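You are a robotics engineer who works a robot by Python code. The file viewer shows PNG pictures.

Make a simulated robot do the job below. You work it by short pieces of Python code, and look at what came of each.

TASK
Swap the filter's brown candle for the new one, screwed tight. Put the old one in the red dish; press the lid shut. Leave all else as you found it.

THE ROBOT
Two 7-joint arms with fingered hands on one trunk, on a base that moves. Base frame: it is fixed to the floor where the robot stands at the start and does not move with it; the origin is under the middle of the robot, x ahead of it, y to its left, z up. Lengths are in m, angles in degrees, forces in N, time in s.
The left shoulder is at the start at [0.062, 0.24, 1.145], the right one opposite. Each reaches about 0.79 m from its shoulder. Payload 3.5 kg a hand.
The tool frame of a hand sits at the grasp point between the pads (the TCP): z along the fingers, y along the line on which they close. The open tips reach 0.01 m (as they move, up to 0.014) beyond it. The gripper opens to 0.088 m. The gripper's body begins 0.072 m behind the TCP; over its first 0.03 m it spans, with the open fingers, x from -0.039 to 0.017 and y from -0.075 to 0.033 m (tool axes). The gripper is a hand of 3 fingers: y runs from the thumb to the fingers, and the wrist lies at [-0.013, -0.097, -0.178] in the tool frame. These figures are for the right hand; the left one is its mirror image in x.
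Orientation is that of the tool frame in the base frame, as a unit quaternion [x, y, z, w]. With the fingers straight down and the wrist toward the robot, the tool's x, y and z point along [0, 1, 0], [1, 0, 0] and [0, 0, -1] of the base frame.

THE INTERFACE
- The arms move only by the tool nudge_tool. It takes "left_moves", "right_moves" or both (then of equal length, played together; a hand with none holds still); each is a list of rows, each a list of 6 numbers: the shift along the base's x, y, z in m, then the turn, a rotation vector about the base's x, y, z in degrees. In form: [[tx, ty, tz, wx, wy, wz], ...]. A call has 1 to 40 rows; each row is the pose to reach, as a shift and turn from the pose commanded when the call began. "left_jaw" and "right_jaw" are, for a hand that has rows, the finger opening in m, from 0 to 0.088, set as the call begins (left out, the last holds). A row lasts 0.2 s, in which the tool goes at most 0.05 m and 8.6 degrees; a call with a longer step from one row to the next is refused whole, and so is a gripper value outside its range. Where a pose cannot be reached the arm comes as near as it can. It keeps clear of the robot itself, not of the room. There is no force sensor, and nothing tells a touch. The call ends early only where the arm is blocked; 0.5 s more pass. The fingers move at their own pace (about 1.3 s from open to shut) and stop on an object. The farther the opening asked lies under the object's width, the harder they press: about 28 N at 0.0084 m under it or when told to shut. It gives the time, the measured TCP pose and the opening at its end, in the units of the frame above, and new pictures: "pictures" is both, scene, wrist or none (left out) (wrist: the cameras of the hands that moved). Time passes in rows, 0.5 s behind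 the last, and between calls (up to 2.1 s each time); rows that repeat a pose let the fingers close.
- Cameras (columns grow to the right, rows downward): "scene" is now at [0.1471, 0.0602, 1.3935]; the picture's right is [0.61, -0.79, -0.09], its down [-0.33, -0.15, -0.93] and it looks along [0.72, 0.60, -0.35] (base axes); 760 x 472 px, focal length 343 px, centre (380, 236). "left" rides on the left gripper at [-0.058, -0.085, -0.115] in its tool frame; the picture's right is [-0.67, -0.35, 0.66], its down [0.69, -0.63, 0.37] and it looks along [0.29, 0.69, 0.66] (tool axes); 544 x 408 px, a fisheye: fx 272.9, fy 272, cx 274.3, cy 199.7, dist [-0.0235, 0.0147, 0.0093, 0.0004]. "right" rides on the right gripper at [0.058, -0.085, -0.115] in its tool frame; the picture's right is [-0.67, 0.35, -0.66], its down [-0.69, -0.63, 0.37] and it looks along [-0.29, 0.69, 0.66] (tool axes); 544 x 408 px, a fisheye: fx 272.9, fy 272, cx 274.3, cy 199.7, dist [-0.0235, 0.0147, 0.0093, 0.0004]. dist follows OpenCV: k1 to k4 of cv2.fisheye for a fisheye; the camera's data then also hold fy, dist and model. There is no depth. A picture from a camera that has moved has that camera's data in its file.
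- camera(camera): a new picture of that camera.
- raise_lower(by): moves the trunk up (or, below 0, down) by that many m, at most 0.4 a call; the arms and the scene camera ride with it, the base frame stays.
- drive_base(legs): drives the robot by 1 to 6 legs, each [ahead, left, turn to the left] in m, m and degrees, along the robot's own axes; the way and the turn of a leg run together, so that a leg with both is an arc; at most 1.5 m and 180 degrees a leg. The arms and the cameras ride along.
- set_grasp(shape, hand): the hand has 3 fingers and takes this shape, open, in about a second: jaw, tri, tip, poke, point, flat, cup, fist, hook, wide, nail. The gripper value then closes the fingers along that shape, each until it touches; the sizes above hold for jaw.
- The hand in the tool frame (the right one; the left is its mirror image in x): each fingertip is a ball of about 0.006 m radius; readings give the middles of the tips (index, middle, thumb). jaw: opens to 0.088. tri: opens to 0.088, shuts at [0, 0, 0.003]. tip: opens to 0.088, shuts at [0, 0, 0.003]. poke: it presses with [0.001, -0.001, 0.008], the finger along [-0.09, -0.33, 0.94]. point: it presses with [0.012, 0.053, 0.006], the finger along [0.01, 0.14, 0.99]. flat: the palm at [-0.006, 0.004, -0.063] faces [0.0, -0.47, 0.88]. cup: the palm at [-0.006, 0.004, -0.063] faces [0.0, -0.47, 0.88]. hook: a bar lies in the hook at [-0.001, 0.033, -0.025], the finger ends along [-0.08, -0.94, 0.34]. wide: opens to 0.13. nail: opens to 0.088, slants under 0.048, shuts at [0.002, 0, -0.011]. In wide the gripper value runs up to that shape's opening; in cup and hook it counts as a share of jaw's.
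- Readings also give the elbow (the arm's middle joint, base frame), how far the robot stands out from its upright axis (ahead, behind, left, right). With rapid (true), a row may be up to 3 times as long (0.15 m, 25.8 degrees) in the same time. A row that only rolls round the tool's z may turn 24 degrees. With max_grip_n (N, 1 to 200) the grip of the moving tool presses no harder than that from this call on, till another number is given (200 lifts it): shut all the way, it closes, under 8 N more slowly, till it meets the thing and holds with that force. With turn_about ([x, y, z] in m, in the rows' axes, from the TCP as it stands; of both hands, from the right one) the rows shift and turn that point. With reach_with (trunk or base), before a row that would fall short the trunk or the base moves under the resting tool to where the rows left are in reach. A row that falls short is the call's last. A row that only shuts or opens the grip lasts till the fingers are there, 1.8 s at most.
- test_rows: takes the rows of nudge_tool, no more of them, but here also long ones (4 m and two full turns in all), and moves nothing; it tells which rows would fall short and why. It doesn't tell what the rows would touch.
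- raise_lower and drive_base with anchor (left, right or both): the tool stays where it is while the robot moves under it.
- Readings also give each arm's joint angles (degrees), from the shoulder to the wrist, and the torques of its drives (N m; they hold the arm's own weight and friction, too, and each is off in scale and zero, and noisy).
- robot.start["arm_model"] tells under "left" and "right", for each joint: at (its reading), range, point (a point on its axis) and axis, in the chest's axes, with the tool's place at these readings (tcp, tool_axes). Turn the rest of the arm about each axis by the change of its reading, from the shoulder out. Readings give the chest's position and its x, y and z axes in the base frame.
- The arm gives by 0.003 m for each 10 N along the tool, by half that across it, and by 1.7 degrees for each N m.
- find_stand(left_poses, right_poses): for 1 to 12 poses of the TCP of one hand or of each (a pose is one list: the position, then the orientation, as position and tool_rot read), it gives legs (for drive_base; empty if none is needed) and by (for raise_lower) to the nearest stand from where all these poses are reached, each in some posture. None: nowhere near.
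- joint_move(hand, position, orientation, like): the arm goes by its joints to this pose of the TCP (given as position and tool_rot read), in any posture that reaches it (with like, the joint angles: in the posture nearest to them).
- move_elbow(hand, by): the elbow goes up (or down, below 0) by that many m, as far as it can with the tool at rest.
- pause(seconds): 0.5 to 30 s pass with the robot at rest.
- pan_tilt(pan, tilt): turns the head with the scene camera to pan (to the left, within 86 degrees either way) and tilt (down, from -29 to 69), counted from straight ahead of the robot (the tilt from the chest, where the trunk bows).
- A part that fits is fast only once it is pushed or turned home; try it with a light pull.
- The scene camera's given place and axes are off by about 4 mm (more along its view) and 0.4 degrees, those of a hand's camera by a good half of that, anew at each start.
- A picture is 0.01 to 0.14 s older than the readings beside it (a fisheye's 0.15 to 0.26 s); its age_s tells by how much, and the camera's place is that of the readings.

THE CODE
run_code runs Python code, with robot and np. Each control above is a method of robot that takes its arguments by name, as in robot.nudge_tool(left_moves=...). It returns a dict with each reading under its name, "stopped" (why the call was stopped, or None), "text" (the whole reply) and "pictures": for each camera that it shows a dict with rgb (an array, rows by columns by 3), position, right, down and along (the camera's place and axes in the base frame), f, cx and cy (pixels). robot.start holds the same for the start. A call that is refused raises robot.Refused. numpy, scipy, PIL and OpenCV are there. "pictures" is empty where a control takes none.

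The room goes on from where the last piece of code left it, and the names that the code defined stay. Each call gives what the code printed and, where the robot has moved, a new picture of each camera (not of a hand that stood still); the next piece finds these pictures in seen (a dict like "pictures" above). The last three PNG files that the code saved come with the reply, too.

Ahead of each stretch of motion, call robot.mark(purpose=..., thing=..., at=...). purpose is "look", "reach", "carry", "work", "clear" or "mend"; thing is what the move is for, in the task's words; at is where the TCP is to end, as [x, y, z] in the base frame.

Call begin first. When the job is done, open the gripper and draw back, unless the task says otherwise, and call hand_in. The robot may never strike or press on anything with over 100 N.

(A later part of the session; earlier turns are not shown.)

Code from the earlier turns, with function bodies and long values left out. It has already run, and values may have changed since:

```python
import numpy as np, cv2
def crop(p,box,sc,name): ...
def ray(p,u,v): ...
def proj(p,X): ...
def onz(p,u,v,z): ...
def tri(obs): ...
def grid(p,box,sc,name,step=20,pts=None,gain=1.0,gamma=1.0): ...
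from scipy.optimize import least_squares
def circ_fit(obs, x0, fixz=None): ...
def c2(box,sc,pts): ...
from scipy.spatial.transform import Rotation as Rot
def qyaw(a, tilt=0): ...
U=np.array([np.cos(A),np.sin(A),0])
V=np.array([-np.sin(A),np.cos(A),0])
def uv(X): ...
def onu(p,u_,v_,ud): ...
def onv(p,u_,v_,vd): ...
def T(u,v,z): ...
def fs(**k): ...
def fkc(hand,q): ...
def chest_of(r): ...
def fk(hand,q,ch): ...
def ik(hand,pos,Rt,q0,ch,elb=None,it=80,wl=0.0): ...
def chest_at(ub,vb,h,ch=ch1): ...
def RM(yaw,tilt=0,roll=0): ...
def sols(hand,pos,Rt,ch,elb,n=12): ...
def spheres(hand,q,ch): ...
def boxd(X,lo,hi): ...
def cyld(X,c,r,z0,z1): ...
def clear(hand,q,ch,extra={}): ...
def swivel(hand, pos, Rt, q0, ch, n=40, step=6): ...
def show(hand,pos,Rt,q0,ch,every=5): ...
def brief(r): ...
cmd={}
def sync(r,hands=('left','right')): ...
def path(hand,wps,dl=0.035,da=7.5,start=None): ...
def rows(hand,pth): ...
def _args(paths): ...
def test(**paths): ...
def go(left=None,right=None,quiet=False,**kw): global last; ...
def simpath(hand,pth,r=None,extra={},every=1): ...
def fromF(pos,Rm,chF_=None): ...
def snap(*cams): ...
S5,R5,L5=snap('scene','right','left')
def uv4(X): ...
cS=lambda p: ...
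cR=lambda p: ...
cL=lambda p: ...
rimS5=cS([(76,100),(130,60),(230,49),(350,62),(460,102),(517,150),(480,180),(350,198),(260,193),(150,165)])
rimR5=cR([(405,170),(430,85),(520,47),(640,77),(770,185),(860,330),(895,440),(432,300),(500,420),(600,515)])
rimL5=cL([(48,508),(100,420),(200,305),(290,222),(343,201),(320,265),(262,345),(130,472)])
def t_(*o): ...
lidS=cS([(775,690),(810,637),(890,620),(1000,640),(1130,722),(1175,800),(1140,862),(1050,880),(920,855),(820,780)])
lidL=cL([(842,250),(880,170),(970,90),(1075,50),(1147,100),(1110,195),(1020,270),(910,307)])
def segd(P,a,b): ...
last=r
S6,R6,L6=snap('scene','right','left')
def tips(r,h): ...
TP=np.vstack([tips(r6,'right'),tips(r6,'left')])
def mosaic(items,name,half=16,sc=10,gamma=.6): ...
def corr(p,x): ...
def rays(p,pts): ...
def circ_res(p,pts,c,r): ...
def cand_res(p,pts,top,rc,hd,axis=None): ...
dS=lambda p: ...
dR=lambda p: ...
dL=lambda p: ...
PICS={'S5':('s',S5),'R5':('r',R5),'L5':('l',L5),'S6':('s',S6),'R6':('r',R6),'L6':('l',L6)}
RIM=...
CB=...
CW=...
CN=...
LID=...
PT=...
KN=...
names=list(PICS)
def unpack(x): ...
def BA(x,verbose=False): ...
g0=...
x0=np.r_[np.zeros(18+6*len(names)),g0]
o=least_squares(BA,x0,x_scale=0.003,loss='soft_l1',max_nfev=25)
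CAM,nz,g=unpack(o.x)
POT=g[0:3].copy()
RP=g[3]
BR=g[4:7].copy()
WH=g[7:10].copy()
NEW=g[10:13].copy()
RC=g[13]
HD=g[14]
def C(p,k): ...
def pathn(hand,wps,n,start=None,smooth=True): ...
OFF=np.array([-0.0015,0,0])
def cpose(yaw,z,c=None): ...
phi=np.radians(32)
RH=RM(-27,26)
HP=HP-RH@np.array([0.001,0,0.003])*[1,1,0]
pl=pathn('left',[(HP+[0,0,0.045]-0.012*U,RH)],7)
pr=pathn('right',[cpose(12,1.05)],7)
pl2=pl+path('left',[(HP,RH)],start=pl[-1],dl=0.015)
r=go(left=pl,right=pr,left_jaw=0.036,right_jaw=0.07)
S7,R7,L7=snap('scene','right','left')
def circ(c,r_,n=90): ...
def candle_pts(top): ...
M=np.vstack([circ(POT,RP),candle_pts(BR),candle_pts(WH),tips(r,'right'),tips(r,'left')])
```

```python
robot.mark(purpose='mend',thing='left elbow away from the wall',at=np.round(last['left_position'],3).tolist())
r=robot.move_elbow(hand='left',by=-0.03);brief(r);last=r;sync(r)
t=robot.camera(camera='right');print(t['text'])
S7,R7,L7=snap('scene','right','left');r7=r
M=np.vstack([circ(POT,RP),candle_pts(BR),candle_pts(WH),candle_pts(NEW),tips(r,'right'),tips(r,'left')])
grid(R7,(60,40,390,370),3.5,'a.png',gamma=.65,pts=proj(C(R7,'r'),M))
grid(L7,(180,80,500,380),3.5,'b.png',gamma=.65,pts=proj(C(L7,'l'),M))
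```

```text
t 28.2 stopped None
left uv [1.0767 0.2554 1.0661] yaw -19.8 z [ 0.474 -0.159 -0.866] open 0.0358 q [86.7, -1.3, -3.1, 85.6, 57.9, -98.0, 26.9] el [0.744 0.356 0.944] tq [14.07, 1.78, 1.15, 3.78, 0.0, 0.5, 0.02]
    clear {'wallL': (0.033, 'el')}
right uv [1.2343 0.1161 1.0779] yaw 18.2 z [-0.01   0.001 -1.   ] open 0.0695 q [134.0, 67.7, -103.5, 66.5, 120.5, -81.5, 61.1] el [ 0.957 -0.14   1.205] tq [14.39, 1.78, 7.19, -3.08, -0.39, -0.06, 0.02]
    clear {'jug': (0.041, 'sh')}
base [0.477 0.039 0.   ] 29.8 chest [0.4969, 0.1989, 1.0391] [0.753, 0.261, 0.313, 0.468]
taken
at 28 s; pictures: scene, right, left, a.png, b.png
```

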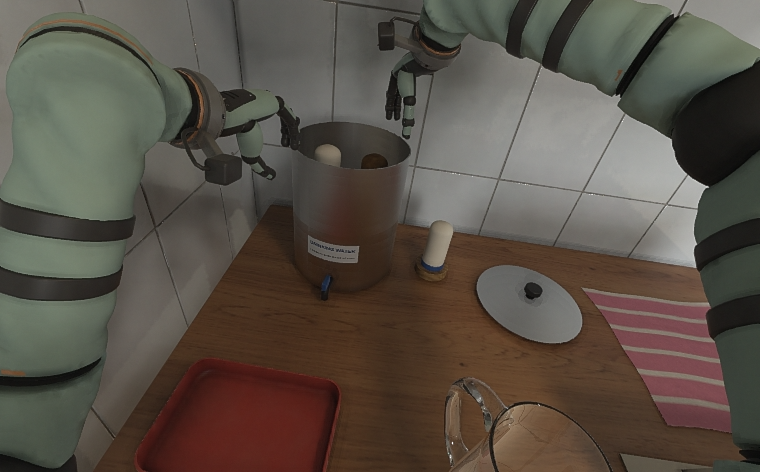

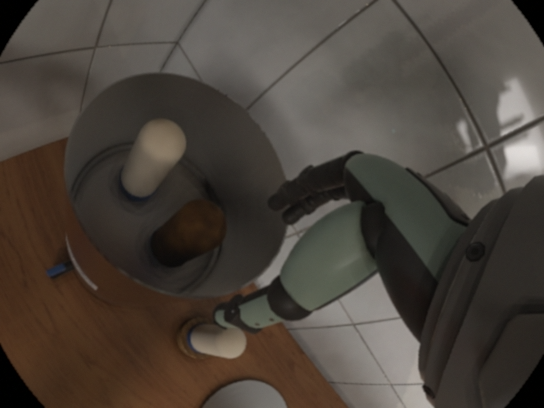

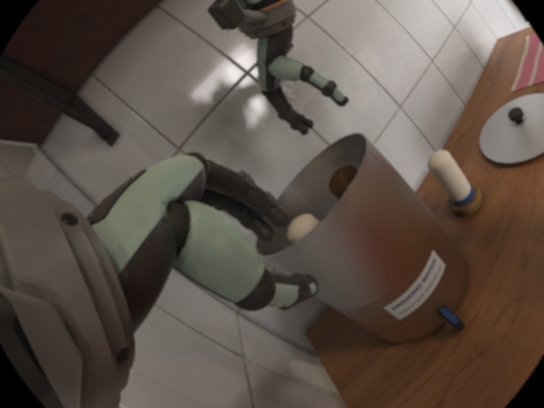

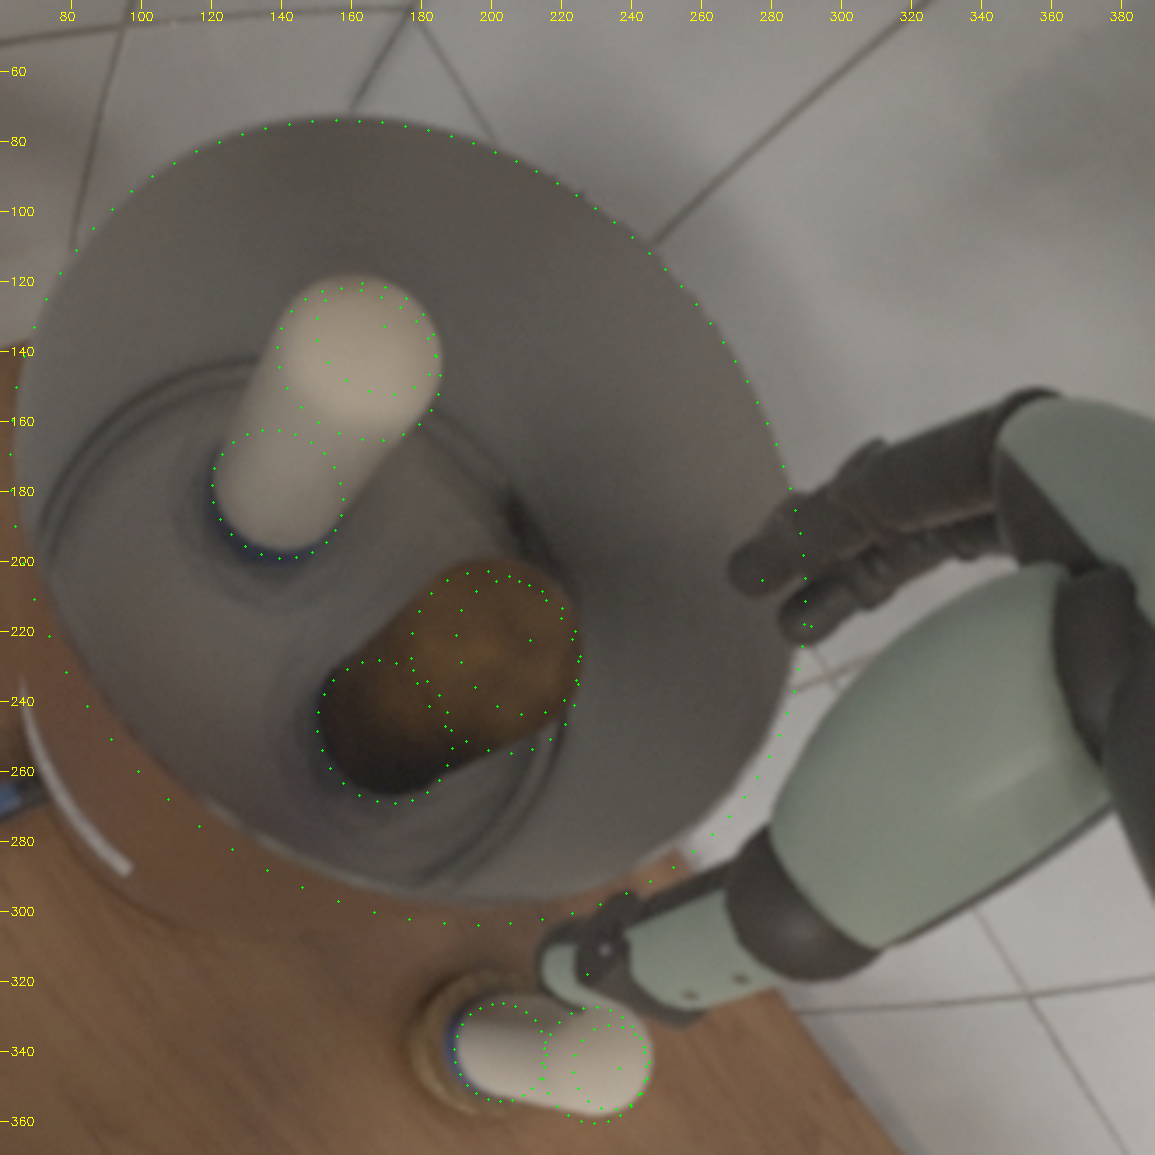

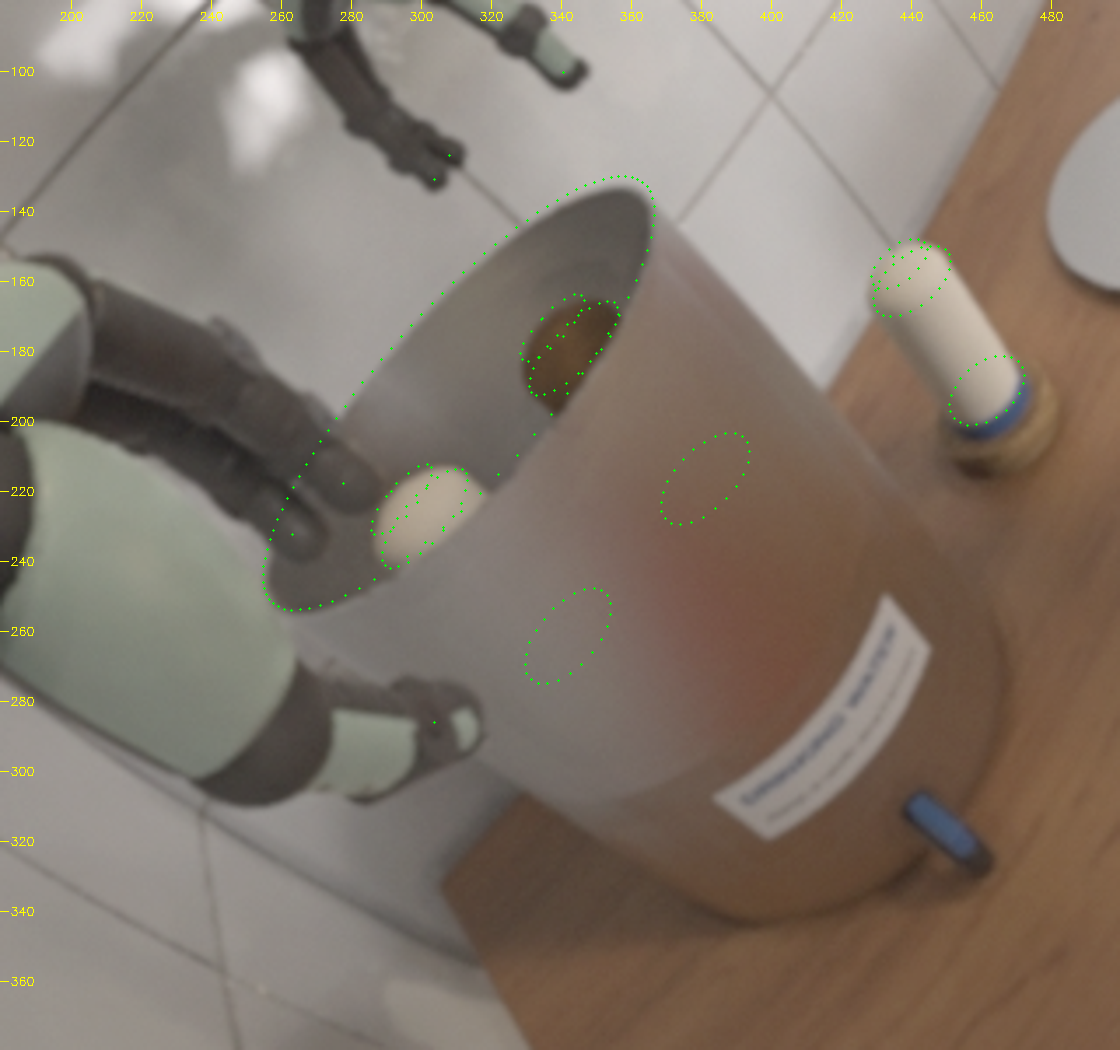

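```python
grid(R7,(55,60,305,370),4,'a.png',gamma=.6,step=0)
grid(L7,(240,110,500,350),4.5,'b.png',gamma=.65,step=0)
```

```text
at 28 s; pictures: a.png, b.png
```

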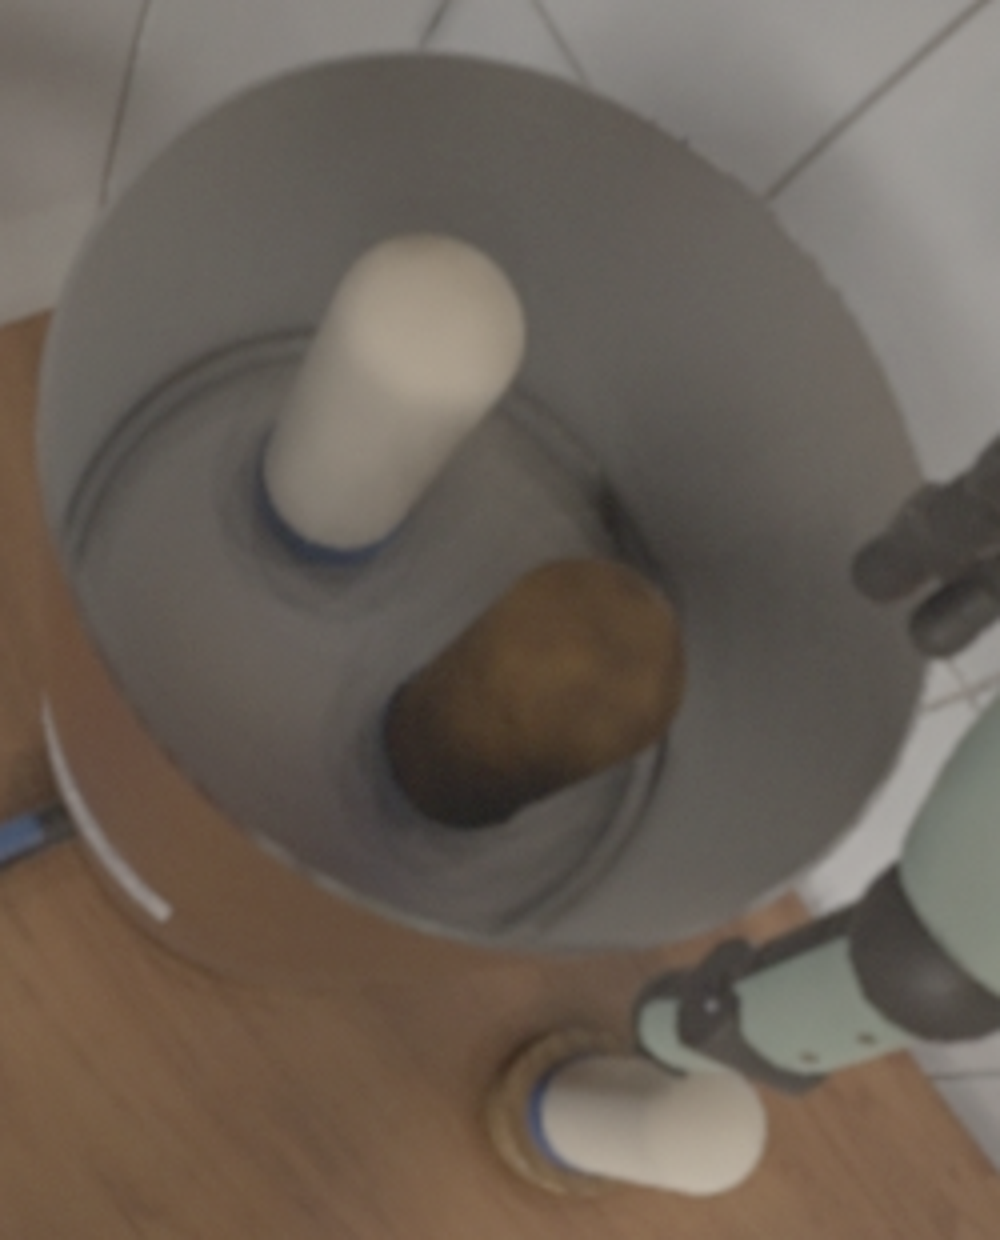

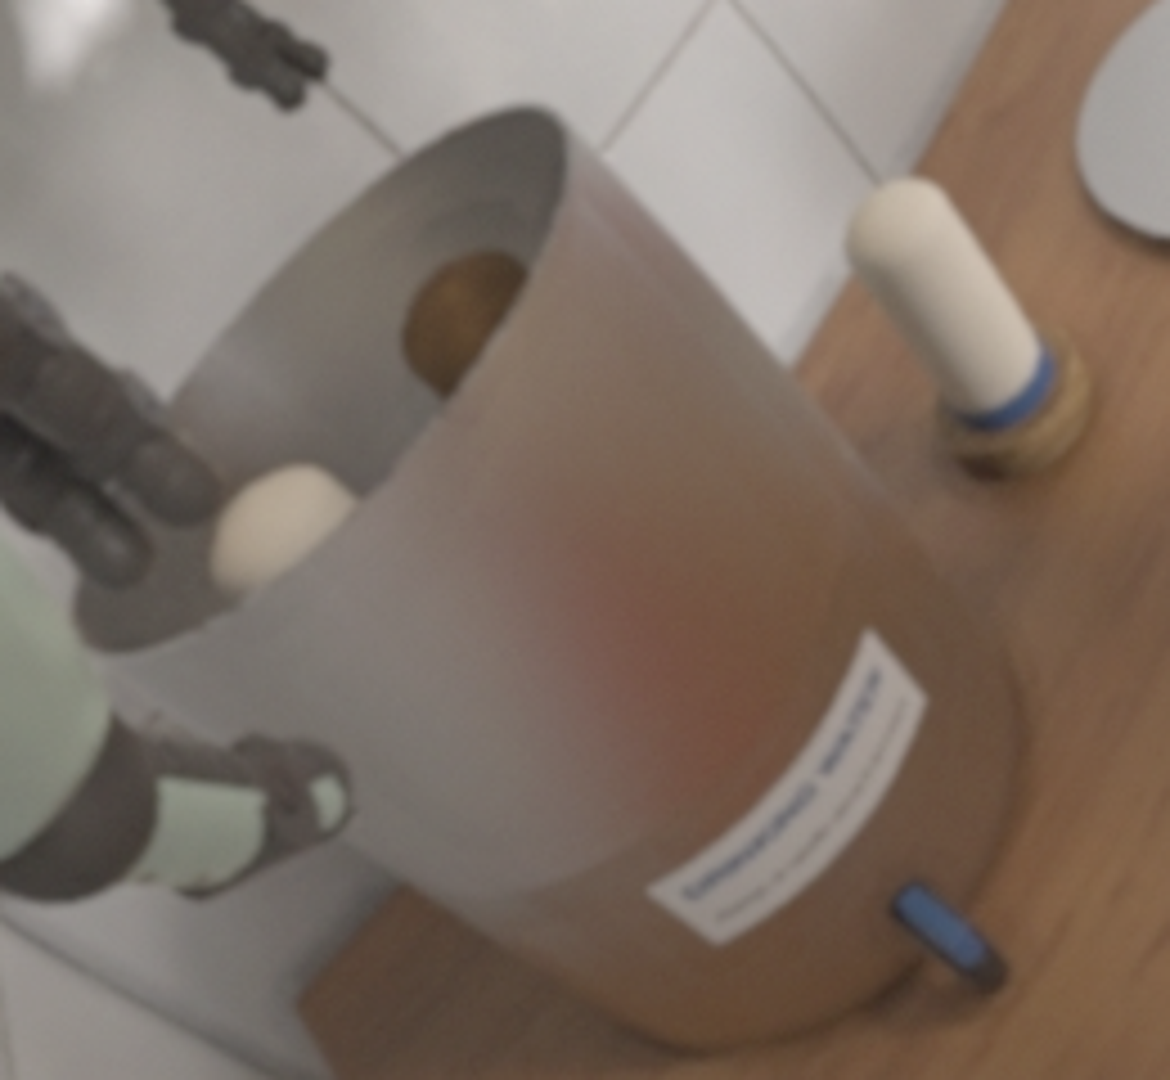

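```python
eR=lambda p:c2((55,60),4,p);eL=lambda p:c2((240,110),4.5,p)
PICS['R7']=('r',R7);PICS['L7']=('l',L7);names=list(PICS)
RIM['R7']=eR([(38,430),(60,290),(140,170),(270,82),(420,51),(600,93),(770,205),(880,365),(925,680),(870,805),(790,885),(650,945),(540,949),(400,915),(260,840),(140,715),(70,580)])
RIM['L7']=eL([(175,400),(260,290),(380,180),(470,120),(535,105),(567,150),(535,265),(470,365),(360,500),(235,608),(120,653),(76,610)])
CB['R7']=eR([(410,680),(470,628),(520,578),(585,557),(645,580),(685,650),(670,720),(620,767),(540,802)])
CB['L7']=eL([(425,375),(403,335),(425,285),(480,252),(515,256)])
CW['R7']=eR([(280,425),(312,345),(355,262),(425,233),(495,262),(526,335),(500,395),(450,460),(410,513)])
CW['L7']=eL([(215,575),(215,535),(250,485),(300,464),(345,486)])
CN['R7']=eR([(590,1057),(745,1080),(766,1130),(745,1178),(700,1195),(640,1185),(590,1174)])
CN['L7']=eL([(945,385),(900,325),(847,245),(868,200),(915,178),(950,205),(995,275),(1030,330)])
PT['TR']['L7']=eL([(869,627)])[0];PT['BR']['L7']=eL([(929,699)])[0];PT['TL']['L7']=eL([(645,891)])[0];PT['BL']['L7']=eL([(719,946)])[0]
PT['TR']['R7']=eR([(173,912)])[0];PT['BR']['R7']=eR([(164,923)])[0]
t7=tips(r7,'right');KN+=[('L7',t7[0],eL([(289,93)])[0],1.),('L7',t7[1],eL([(312,62)])[0],1.)]
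CW['R5']=CW['R5'][1:]
import inspect
def BA(x,verbose=False):
    cam,nz,g=unpack(x)
    P={n:corr(PICS[n][1],cam[PICS[n][0]]+nz[k]) for k,n in enumerate(names)}
    out={}
    out['prior']=np.r_[cam['s']/np.r_[.003,.003,.005,[.006]*3],cam['r']/np.r_[.002,.002,.003,[.004]*3],cam['l']/np.r_[.002,.002,.003,[.004]*3],(nz/np.r_[[.0008]*3,[.002]*3]).ravel()]
    for n,p in RIM.items(): out['rim'+n]=circ_res(P[n],p,g[0:3],g[3])/.6
    for k,(C_,j) in enumerate(((CB,4),(CW,7),(CN,10))):
        for n,p in C_.items(): out['c%d'%k+n]=cand_res(P[n],p,g[j:j+3],g[13],g[14])/.6
    for n,p in LID.items(): out['lid'+n]=circ_res(P[n],p,g[15:18],g[18])/.6
    for k,(m,o) in enumerate(PT.items()):
        out[m]=np.concatenate([proj(P[n],g[19+3*k:22+3*k])[0]-w for n,w in o.items()])/.6
    out['kn']=np.concatenate([(proj(P[n],X)[0]-w)/sg for n,X,w,sg in KN])
    if verbose: print({k:round(float(np.sqrt((v**2).mean())),2) for k,v in out.items()})
    return np.concatenate(list(out.values()))
x0=np.r_[o.x[:18],np.zeros(6*len(names)),g]
o=least_squares(BA,x0,x_scale=0.003,loss='soft_l1',max_nfev=25);BA(o.x,True)
CAM,nz,g=unpack(o.x)
for k,v in CAM.items(): print(k,(v[:3]*1000).round(1),np.degrees(v[3:]).round(2))
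print((nz[:,:3]*1000).round(1))
print('rim',uv4(g[0:3]),g[3].round(4),'brown',uv4(g[4:7]),'white',uv4(g[7:10]),'new',uv4(g[10:13]),'rc,hd',g[13:15].round(4),'lid',uv4(g[15:18]),g[18].round(4))
print([uv4(g[19+3*k:22+3*k]) for k in range(4)])
POT=g[0:3].copy();RP=g[3];BR=g[4:7].copy();WH=g[7:10].copy();NEW=g[10:13].copy();RC=g[13];HD=g[14];LIDC=g[15:18].copy()
```

```text
{'prior': 0.86, 'rimS5': 1.06, 'rimR5': 0.92, 'rimL5': 0.86, 'rimS6': 0.69, 'rimR6': 0.83, 'rimL6': 0.76, 'rimR7': 1.12, 'rimL7': 0.77, 'c0S5': 0.32, 'c0R5': 1.07, 'c0S6': 0.54, 'c0R6': 0.95, 'c0L6': 0.45, 'c0R7': 0.87, 'c0L7': 1.15, 'c1S5': 0.44, 'c1R5': 1.17, 'c1S6': 0.6, 'c1R6': 0.69, 'c1L6': 0.39, 'c1R7': 0.7, 'c1L7': 0.39, 'c2S5': 0.37, 'c2L5': 0.93, 'c2S6': 0.48, 'c2L6': 0.77, 'c2R5': 0.99, 'c2R7': 0.78, 'c2L7': 1.21, 'lidS5': 0.86, 'lidL5': 0.62, 'lidR5': 0.35, 'TR': 0.43, 'BR': 0.41, 'TL': 0.49, 'BL': 0.37, 'kn': 0.76}
s [ -1.9  -0.9 -12.3] [ 0.3  -0.01  0.  ]
r [ 2.8 -1.3 -0.7] [-0.   -0.21  0.07]
l [ 0.4 -0.7 -3.8] [ 0.12 -0.12  0.03]
[[ 0.  -0.  -0.4]
 [ 0.2 -0.3 -0.4]
 [ 0.1 -0.  -0.2]
 [-0.1 -0.   0.2]
 [-0.2 -1.   3.4]
 [ 0.5  0.4  0.9]
 [ 0.3  2.1 -0.6]
 [-0.5 -0.5 -0.8]]
rim [1.2681 0.1903 1.0228] 0.103 brown [1.2643 0.1472 1.008 ] white [1.2737 0.2339 1.0091] new [ 1.2715 -0.0051  0.8826] rc,hd [0.0237 0.0165] lid [ 1.2143 -0.2076  0.7616] 0.1081
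[array([1.1713, 0.1525, 0.8725]), array([1.1709, 0.152 , 0.8323]), array([1.1803, 0.2479, 0.8728]), array([1.1802, 0.2482, 0.8324])]
at 28 s; pictures: none, as the robot has not moved
```

```python
def handgap(qr,ql,ch):
    best=(9,)
    for n,X,r1 in spheres('right',qr,ch):
        for m,Y,r2 in spheres('left',ql,ch):
            d=np.linalg.norm(X-Y)-r1-r2
            if d<best[0]:best=(round(float(d),3),n,m)
    return best
Y0=-36;ZG=0.974
pr=path('right',[cpose(-15,1.048),cpose(Y0,1.03),(*cpose(Y0,ZG),0.02)],da=8)
t=test(right=pr)
q=np.array(last['right_joint angles']);ch=chest_of(last)
for p,Rm in pr:
    q,e,_=ik('right',p,Rm,q,ch);print(uv(p),q.round(0),handgap(q,last['left_joint angles'],ch))
```

```text
TEST {'right': 11} every row is in reach
[1.24  0.123 1.072] [ 134.   64. -106.   64.  119.  -82.   68.] (0.07, 'cam', 'kn')
[1.246 0.129 1.066] [ 134.   60. -108.   61.  119.  -84.   75.] (0.062, 'cam', 'kn')
[1.253 0.136 1.06 ] [ 133.   57. -110.   57.  119.  -86.   82.] (0.059, 'cam', 'kn')
[1.259 0.142 1.054] [ 133.   52. -112.   51.  120.  -89.   88.] (0.061, 'cam', 'kn')
[1.265 0.149 1.048] [ 131.   47. -113.   44.  122.  -92.   93.] (0.068, 'cam', 'kn')
[1.265 0.149 1.042] [ 130.   44. -115.   40.  125.  -96.   99.] (0.063, 'wr', 'kn')
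[1.265 0.148 1.036] [ 129.   40. -116.   34.  127. -101.  105.] (0.056, 'wr', 'kn')
[1.265 0.148 1.03 ] [ 126.   35. -117.   23.  131. -107.  109.] (0.05, 'fo', 'kn')
[1.265 0.148 1.011] [ 126.   37. -118.   30.  129. -104.  112.] (0.041, 'wr', 'kn')
[1.265 0.148 0.993] [ 125.   38. -119.   34.  128. -101.  114.] (0.032, 'wr', 'kn')
[1.265 0.148 0.974] [ 125.   39. -119.   38.  127.  -99.  116.] (0.025, 'wr', 'ft')
at 28 s; pictures: scene
```

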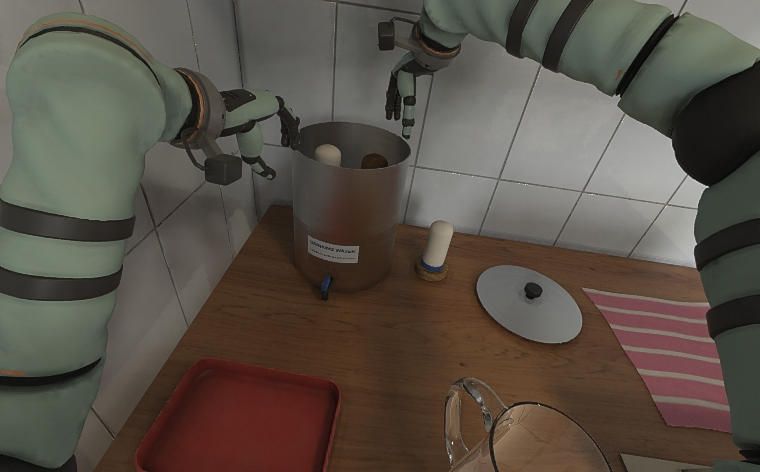

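```python
Y0=-34
pr=path('right',[cpose(-8,1.045),(*cpose(-24,1.01),0.02),(*cpose(Y0,ZG),0.015)],da=8)
test(right=pr)
robot.mark(purpose='reach',thing='brown candle',at=cpose(Y0,ZG)[0].round(3).tolist())
r=go(right=pr)
S8,R8,L8=snap('scene','right','left');r8=r
def model(r): return np.vstack([circ(POT,RP),candle_pts(BR),candle_pts(WH),candle_pts(NEW),tips(r,'right')])
grid(R8,(120,130,400,408),4,'a.png',gamma=.6,pts=proj(C(R8,'r'),model(r)))
grid(L8,(240,90,420,270),5,'b.png',gamma=.65,pts=proj(C(L8,'l'),model(r)))
```

```text
TEST {'right': 10} every row is in reach
t 30.8 stopped None
left uv [1.0762 0.255  1.0662] yaw -19.9 z [ 0.475 -0.156 -0.866] open 0.0358 q [86.6, -1.4, -3.2, 85.7, 57.8, -98.0, 27.0] el [0.744 0.355 0.944] tq [14.38, 1.21, 1.37, 3.15, 0.05, 0.55, -0.02]
    clear {'wallL': (0.033, 'el')}
right uv [1.2648 0.1475 0.9745] yaw -33.7 z [ 0.001 -0.004 -1.   ] open 0.0695 q [126.0, 41.5, -119.4, 42.0, 125.6, -97.1, 114.8] el [ 0.964 -0.006  1.159] tq [18.57, 4.92, 5.31, -4.61, -0.71, -0.25, -0.07]
    clear {'jug': (0.039, 'sh')}
base [0.477 0.039 0.   ] 29.8 chest [0.4965, 0.199, 1.0395] [0.771, 0.26, 0.313, 0.362]
at 31 s; pictures: scene, right, a.png, b.png
```

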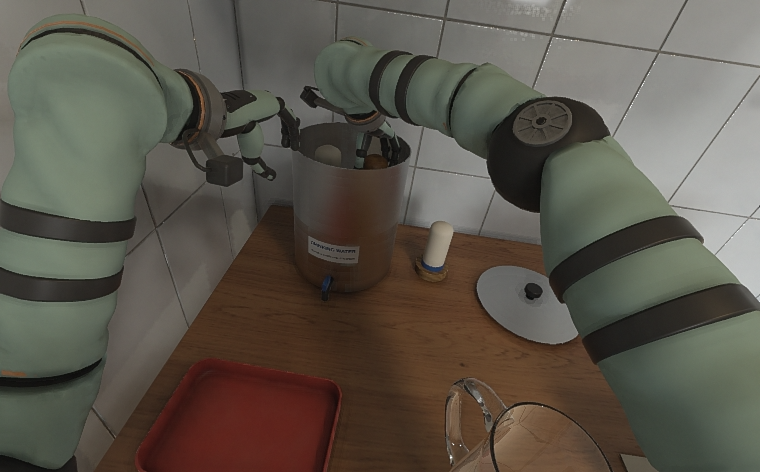

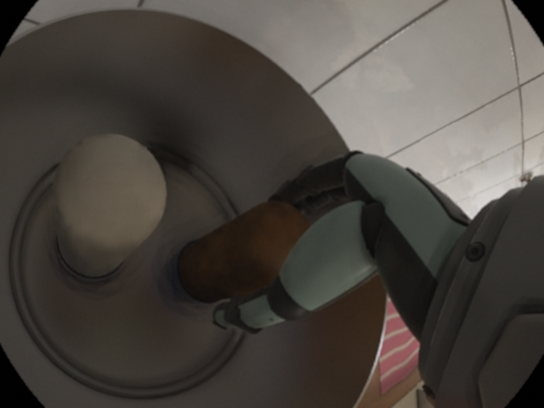

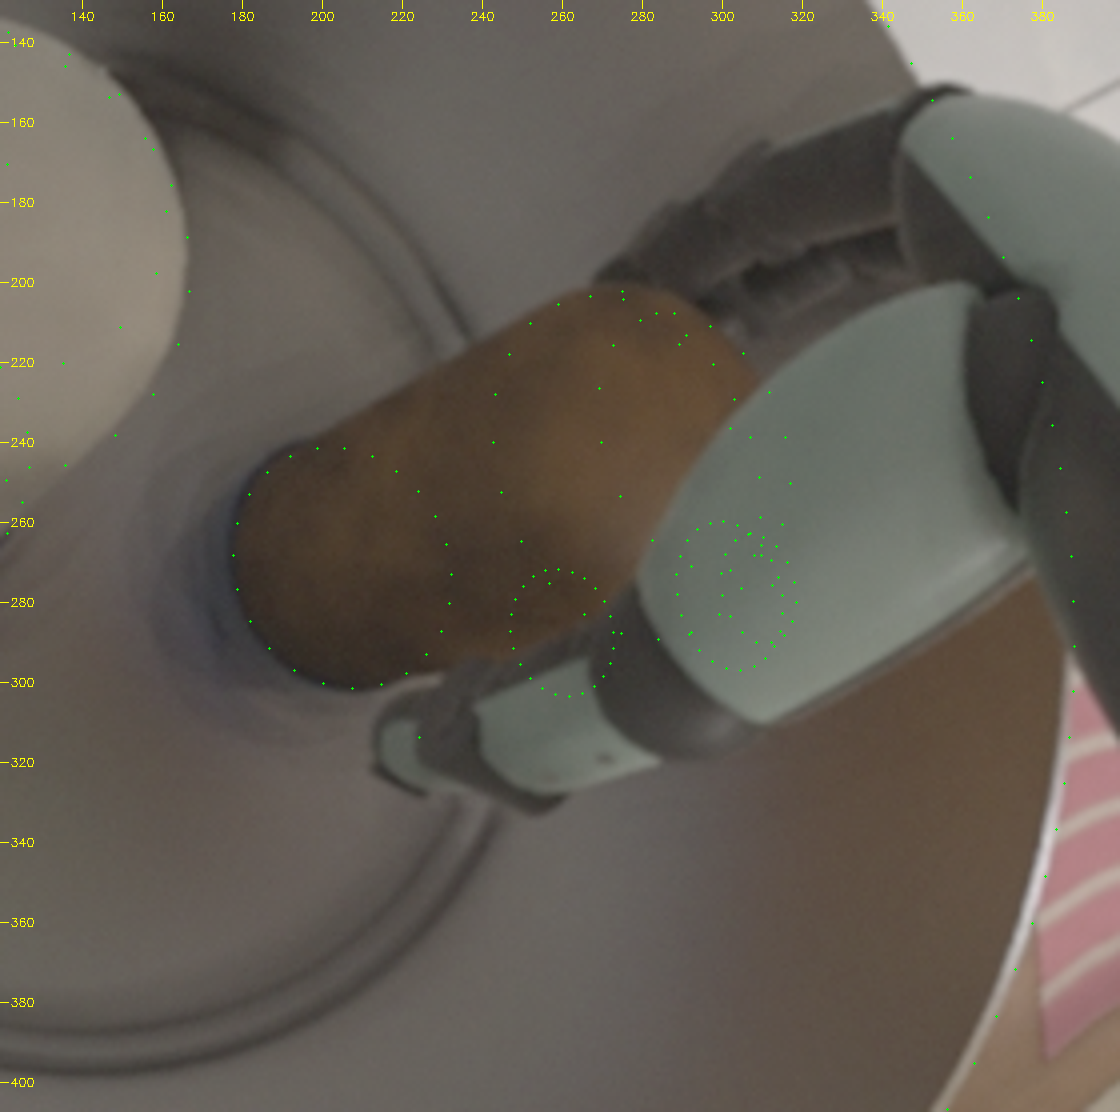

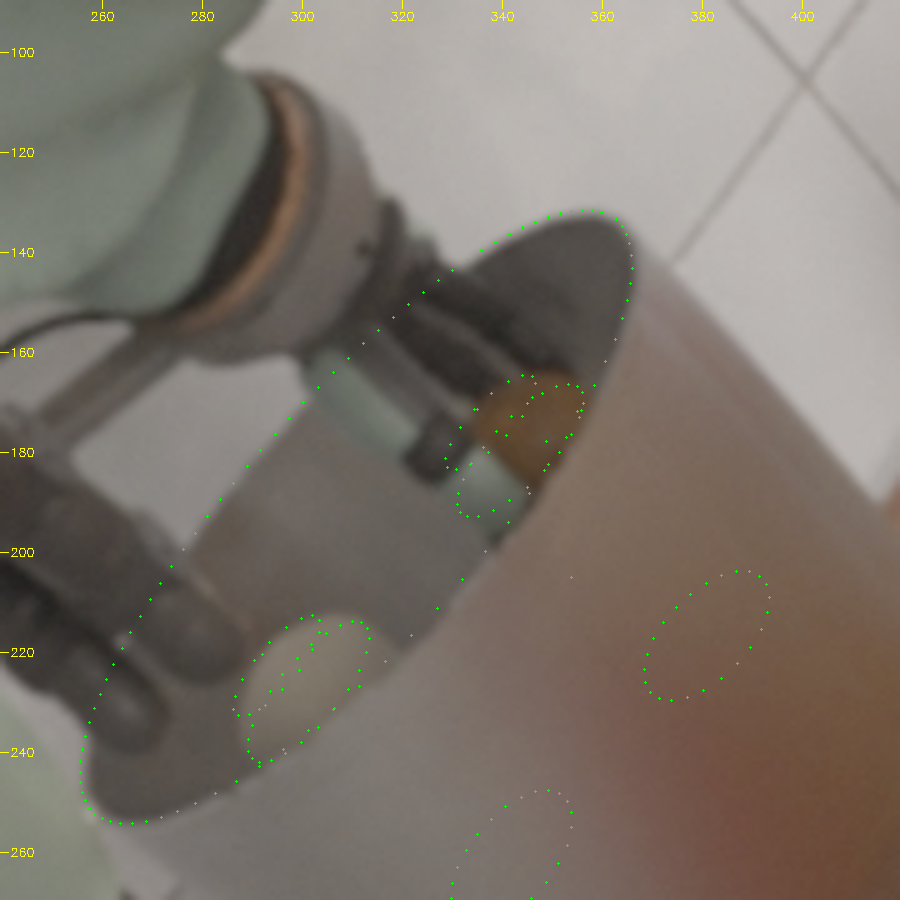

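```python
def shift(a,b,box):
    A=cv2.cvtColor(a['rgb'],cv2.COLOR_RGB2GRAY).astype(np.float32);B=cv2.cvtColor(b['rgb'],cv2.COLOR_RGB2GRAY).astype(np.float32)
    x0,y0,x1,y1=box;m=25;Tm=A[y0:y1,x0:x1];ya,xa=max(y0-m,0),max(x0-m,0);Wn=B[ya:y1+m,xa:x1+m]
    res=cv2.matchTemplate(Wn,Tm,cv2.TM_CCOEFF_NORMED);_,v,_,(x,y)=cv2.minMaxLoc(res)
    def sub(a_,b_,c_): return 0.5*(a_-c_)/(a_-2*b_+c_)
    dx=sub(*res[y,x-1:x+2]) if 0<x<res.shape[1]-1 else 0;dy=sub(*res[y-1:y+2,x]) if 0<y<res.shape[0]-1 else 0
    return np.round([x+dx+xa-x0,y+dy+ya-y0],1).tolist(),round(v,2)
def potcheck():
    Sx,Lx=snap('scene','left')
    print('left cam: label',shift(L8,Lx,(380,245,450,322)),'tap',shift(L8,Lx,(432,300,468,335)),'white',shift(L8,Lx,(288,207,322,240)),'ref new candle',shift(L8,Lx,(424,145,480,215)))
    return Sx,Lx
robot.mark(purpose='work',thing='brown candle: unscrew',at=cpose(Y0,ZG)[0].round(3).tolist())
r=go(right=[cmd['right']],right_jaw=0.0);print(r['right_fingertips']);potcheck()
r=go(right=[cpose(Y0,ZG-0.004)]+[cpose(Y0+a,ZG-0.004) for a in (4,9,15)]);potcheck()
```

```text
t 33.4 stopped None
left uv [1.0777 0.2549 1.0667] yaw -19.8 z [ 0.475 -0.16  -0.865] open 0.0358 q [86.6, -1.4, -3.2, 85.7, 57.8, -98.0, 27.0] el [0.744 0.355 0.944] tq [14.41, 1.29, 1.36, 3.63, 0.11, 0.36, 0.02]
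    clear {'wallL': (0.035, 'el')}
right uv [1.2649 0.147  0.9744] yaw -33.7 z [ 0.001 -0.004 -1.   ] open 0.0371 q [126.3, 41.9, -119.5, 42.8, 125.5, -97.0, 115.2] el [ 0.961 -0.007  1.159] tq [18.1, 4.6, 5.36, -3.81, -0.01, -0.32, -0.08]
    clear {'jug': (0.039, 'sh')}
base [0.477 0.039 0.   ] 29.8 chest [0.4977, 0.1978, 1.0396] [0.77, 0.26, 0.313, 0.359]
[[0.0066, 0.0281, 0.0039], [-0.0091, 0.0265, 0.0033], [-0.0006, -0.0247, 0.0015]]
left cam: label ([-0.10000000149011612, 0.0], 1.0) tap ([-0.20000000298023224, 0.30000001192092896], 0.96) white ([-0.30000001192092896, 0.10000000149011612], 0.99) ref new candle ([-0.10000000149011612, 0.10000000149011612], 1.0)
t 34.7 stopped None
left uv [1.0771 0.2549 1.0666] yaw -19.9 z [ 0.474 -0.157 -0.867] open 0.0358 q [86.5, -1.3, -3.2, 85.5, 57.8, -97.8, 26.7] el [0.743 0.355 0.946] tq [14.7, 1.95, 1.49, 3.72, 0.09, 0.43, 0.03]
    clear {'wallL': (0.033, 'el')}
right uv [1.2633 0.1459 0.9735] yaw -19.8 z [ 0.006 -0.006 -1.   ] open 0.0362 q [127.2, 48.7, -116.7, 53.7, 117.2, -87.0, 104.2] el [ 0.965 -0.04   1.17 ] tq [12.68, -0.18, 6.69, -0.47, 1.56, 0.38, -0.25]
    clear {'jug': (0.04, 'sh')}
base [0.477 0.039 0.   ] 29.8 chest [0.4959, 0.1987, 1.0398] [0.773, 0.261, 0.313, 0.393]
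left cam: label ([-1.0, 0.8999999761581421], 0.98) tap ([-1.100000023841858, 0.800000011920929], 0.92) white ([-0.6000000238418579, 1.2000000476837158], 0.98) ref new candle ([-0.699999988079071, 0.6000000238418579], 1.0)
at 35 s; pictures: scene, right
```

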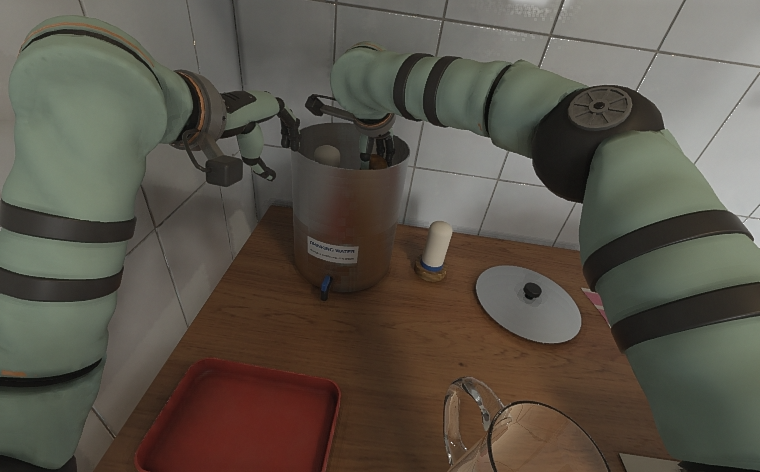

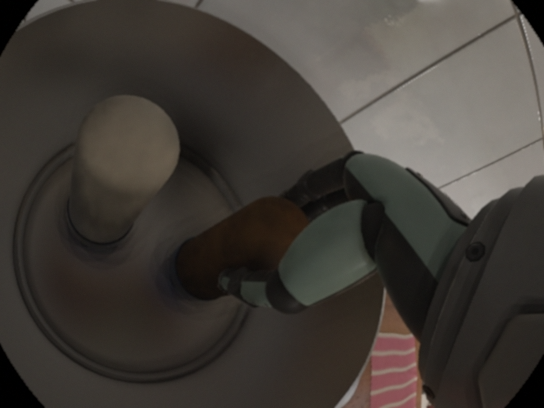

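```python
def stroke(a0,a1,z0,z1,step=14,c=None):
    n=int(np.ceil(abs(a1-a0)/step));return [cpose(a0+(a1-a0)*i/n,z0+(z1-z0)*i/n,c) for i in range(1,n+1)]
Y1=76
pr=stroke(Y0+15,Y1,ZG-0.002,ZG+0.001)
test(right=pr)
r=go(right=pr);print(r['right_fingertips']);S9,L9=potcheck();R9=snap('right')[0]
grid(R9,(60,60,400,380),3.5,'a.png',gamma=.6,pts=proj(C(R9,'r'),model(r)))
grid(L9,(240,90,420,270),5,'b.png',gamma=.65,pts=proj(C(L9,'l'),model(r)))
```

```text
TEST {'right': 7} every row is in reach
Traceback (most recent call last):
  File "code42", line 7, in <module>
    r=go(right=pr);print(r['right_fingertips']);S9,L9=potcheck();R9=snap('right')[0]
  File "code21", line 29, in go
    r=robot.nudge_tool(**_args(paths),**kw);last=r
Refused: row 1 steps farther than a row can; nothing moved
at 35 s; pictures: scene
```

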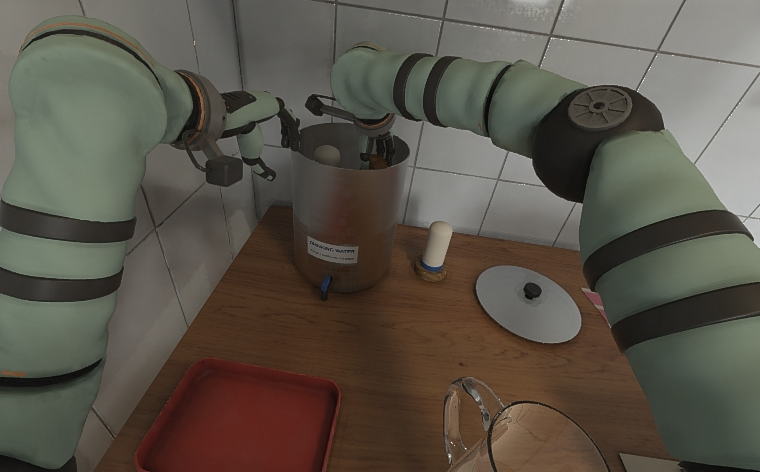

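```python
def stroke(a0,a1,z0,z1,step=8.4,c=None):
    n=int(np.ceil(abs(a1-a0)/step));return [cpose(a0+(a1-a0)*i/n,z0+(z1-z0)*i/n,c) for i in range(1,n+1)]
pr=stroke(Y0+15,Y1,ZG-0.002,ZG+0.001)
r=go(right=pr);print(r['right_fingertips']);S9,L9=potcheck();R9=snap('right')[0]
grid(R9,(60,60,400,380),3.5,'a.png',gamma=.6,pts=proj(C(R9,'r'),model(r)))
grid(L9,(240,90,420,270),5,'b.png',gamma=.65,pts=proj(C(L9,'l'),model(r)))
```

```text
t 37.6 stopped None
left uv [1.0776 0.2551 1.0669] yaw -19.9 z [ 0.474 -0.157 -0.867] open 0.0358 q [86.3, -1.3, -3.2, 85.8, 57.8, -97.9, 26.8] el [0.743 0.355 0.946] tq [14.18, 1.08, 1.25, 3.11, 0.02, 0.57, -0.04]
    clear {'wallL': (0.033, 'el')}
right uv [1.2621 0.1466 0.9754] yaw 76.4 z [ 0.001  0.004 -1.   ] open 0.0345 q [107.6, 53.4, -73.7, 31.2, 144.5, -87.6, -20.7] el [ 0.99  -0.074  1.102] tq [18.25, 3.71, 6.58, 0.42, 1.01, 0.13, -0.03]
    clear {'jug': (0.035, 'sh')}
base [0.477 0.039 0.   ] 29.8 chest [0.496, 0.1983, 1.0406] [0.784, 0.26, 0.312, 0.436]
[[0.004, 0.0271, 0.0033], [-0.0098, 0.026, 0.0032], [0.001, -0.0258, 0.003]]
left cam: label ([0.20000000298023224, 0.20000000298023224], 0.95) tap ([-0.4000000059604645, 0.20000000298023224], 0.81) white ([-0.10000000149011612, 0.6000000238418579], 0.79) ref new candle ([0.0, 0.0], 1.0)
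at 38 s; pictures: scene, right, a.png, b.png
```

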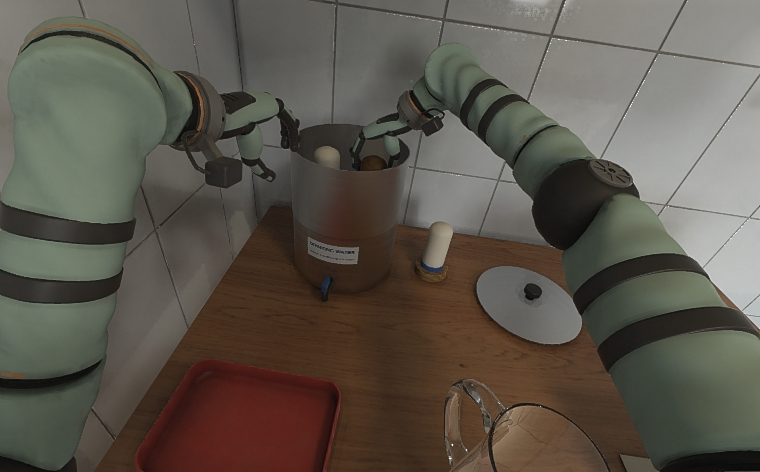

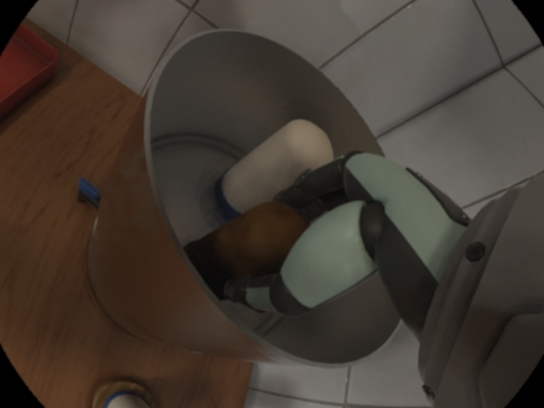

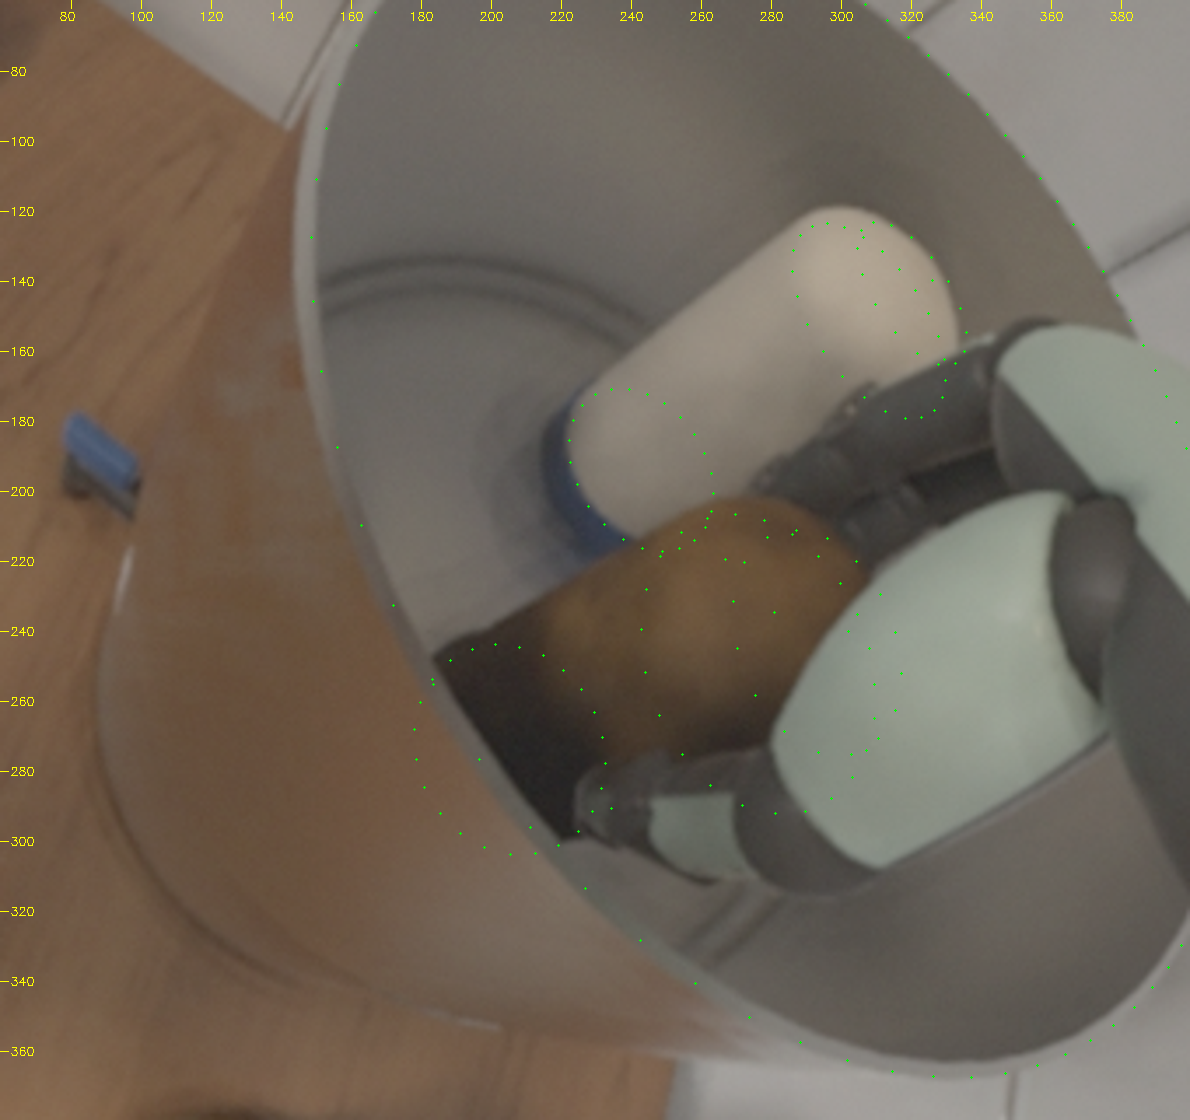

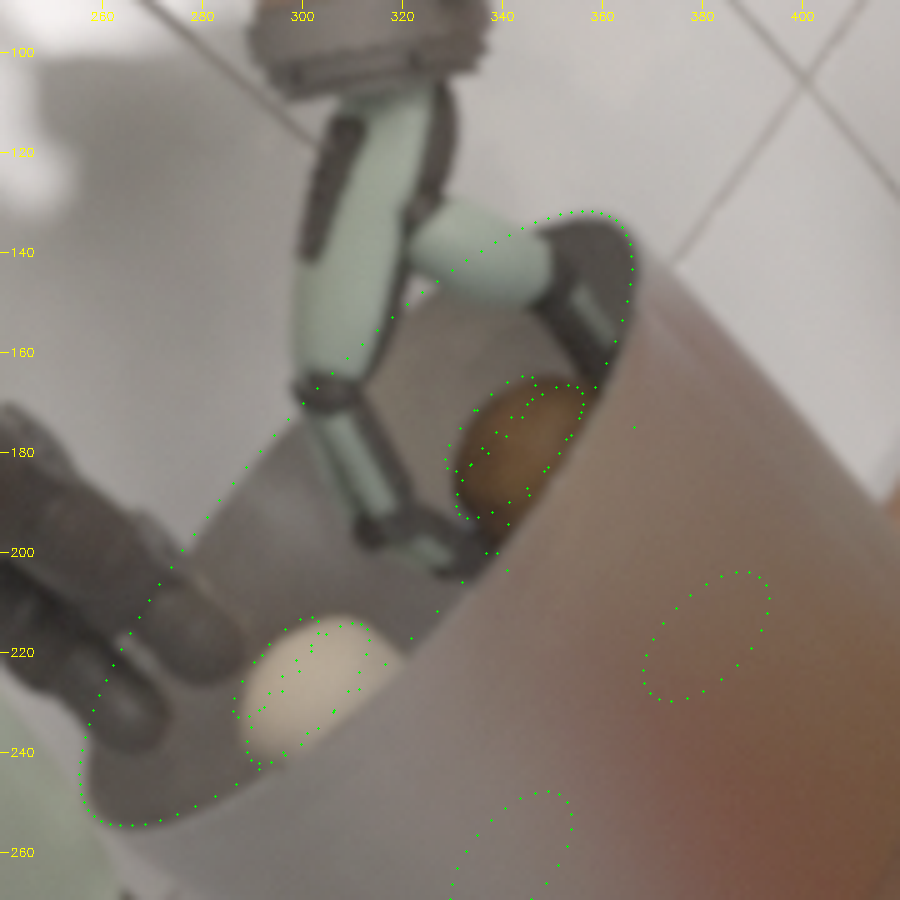

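```python
def regrip(a0,a1,z,open_=0.062,c=None):
    p=cmd['right'][0];n=int(np.ceil(abs(a1-a0)/19))
    pth=[cmd['right']]+[(p,RM(a0+(a1-a0)*i/n)) for i in range(1,n+1)]+[cpose(a1,z,c)]
    try: return go(right=pth,right_jaw=open_,quiet=True)
    except robot.Refused as e:
        print('fallback',e);return go(right=[cmd['right']]+stroke(a0,a1,p[2],z,c=c),right_jaw=open_,quiet=True)
def rb(r):
    Rm=Rot.from_quat(r['right_tool_rot']).as_matrix();yaw=np.degrees(np.arctan2(Rm[:,1]@V,Rm[:,1]@U))
    print('t',r['clock'],r['stopped'],uv4(r['right_position']),'err',uv4(np.array(r['right_position'])-cmd['right'][0]),'yaw',round(yaw,1),'open',r['right_opening'],'tq',r['right_joint torques'],'el',uv(r['right_elbow']))
robot.mark(purpose='work',thing='brown candle: unscrew',at=cpose(Y0,ZG)[0].round(3).tolist())
r=regrip(Y1,Y0,ZG);rb(r);Sx,Lx=potcheck();R10=snap('right')[0]
grid(R10,(120,130,400,408),4,'a.png',gamma=.6,pts=proj(C(R10,'r'),model(r)))
r=go(right=[cmd['right']]+stroke(Y0,Y1,ZG,ZG+0.003),right_jaw=0.0,quiet=True);rb(r);S9,L9=potcheck()
grid(L9,(240,90,420,270),5,'b.png',gamma=.65,pts=proj(C(L9,'l'),model(r)))
```

```text
t 40.7 None [1.2622 0.1491 0.9736] err [-0.003   0.0007 -0.0004] yaw -33.7 open 0.0616 tq [17.79, 4.87, 5.57, -4.75, -0.59, -0.3, -0.07] el [ 0.965 -0.011  1.156]
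left cam: label ([0.0, 0.4000000059604645], 0.99) tap ([-0.20000000298023224, 0.5], 0.95) white ([0.20000000298023224, 1.2000000476837158], 0.98) ref new candle ([-0.10000000149011612, 0.6000000238418579], 1.0)
t 44.7 None [1.2606 0.1486 0.9763] err [-0.0023  0.0011 -0.0007] yaw 76.1 open 0.0347 tq [21.08, 5.97, 7.35, 0.1, 1.03, 0.5, 0.04] el [ 0.993 -0.077  1.103]
left cam: label ([0.20000000298023224, 0.20000000298023224], 0.95) tap ([-0.5, 0.4000000059604645], 0.8) white ([-0.30000001192092896, 0.8999999761581421], 0.79) ref new candle ([0.0, -0.0], 1.0)
at 45 s; pictures: scene, a.png, b.png
```

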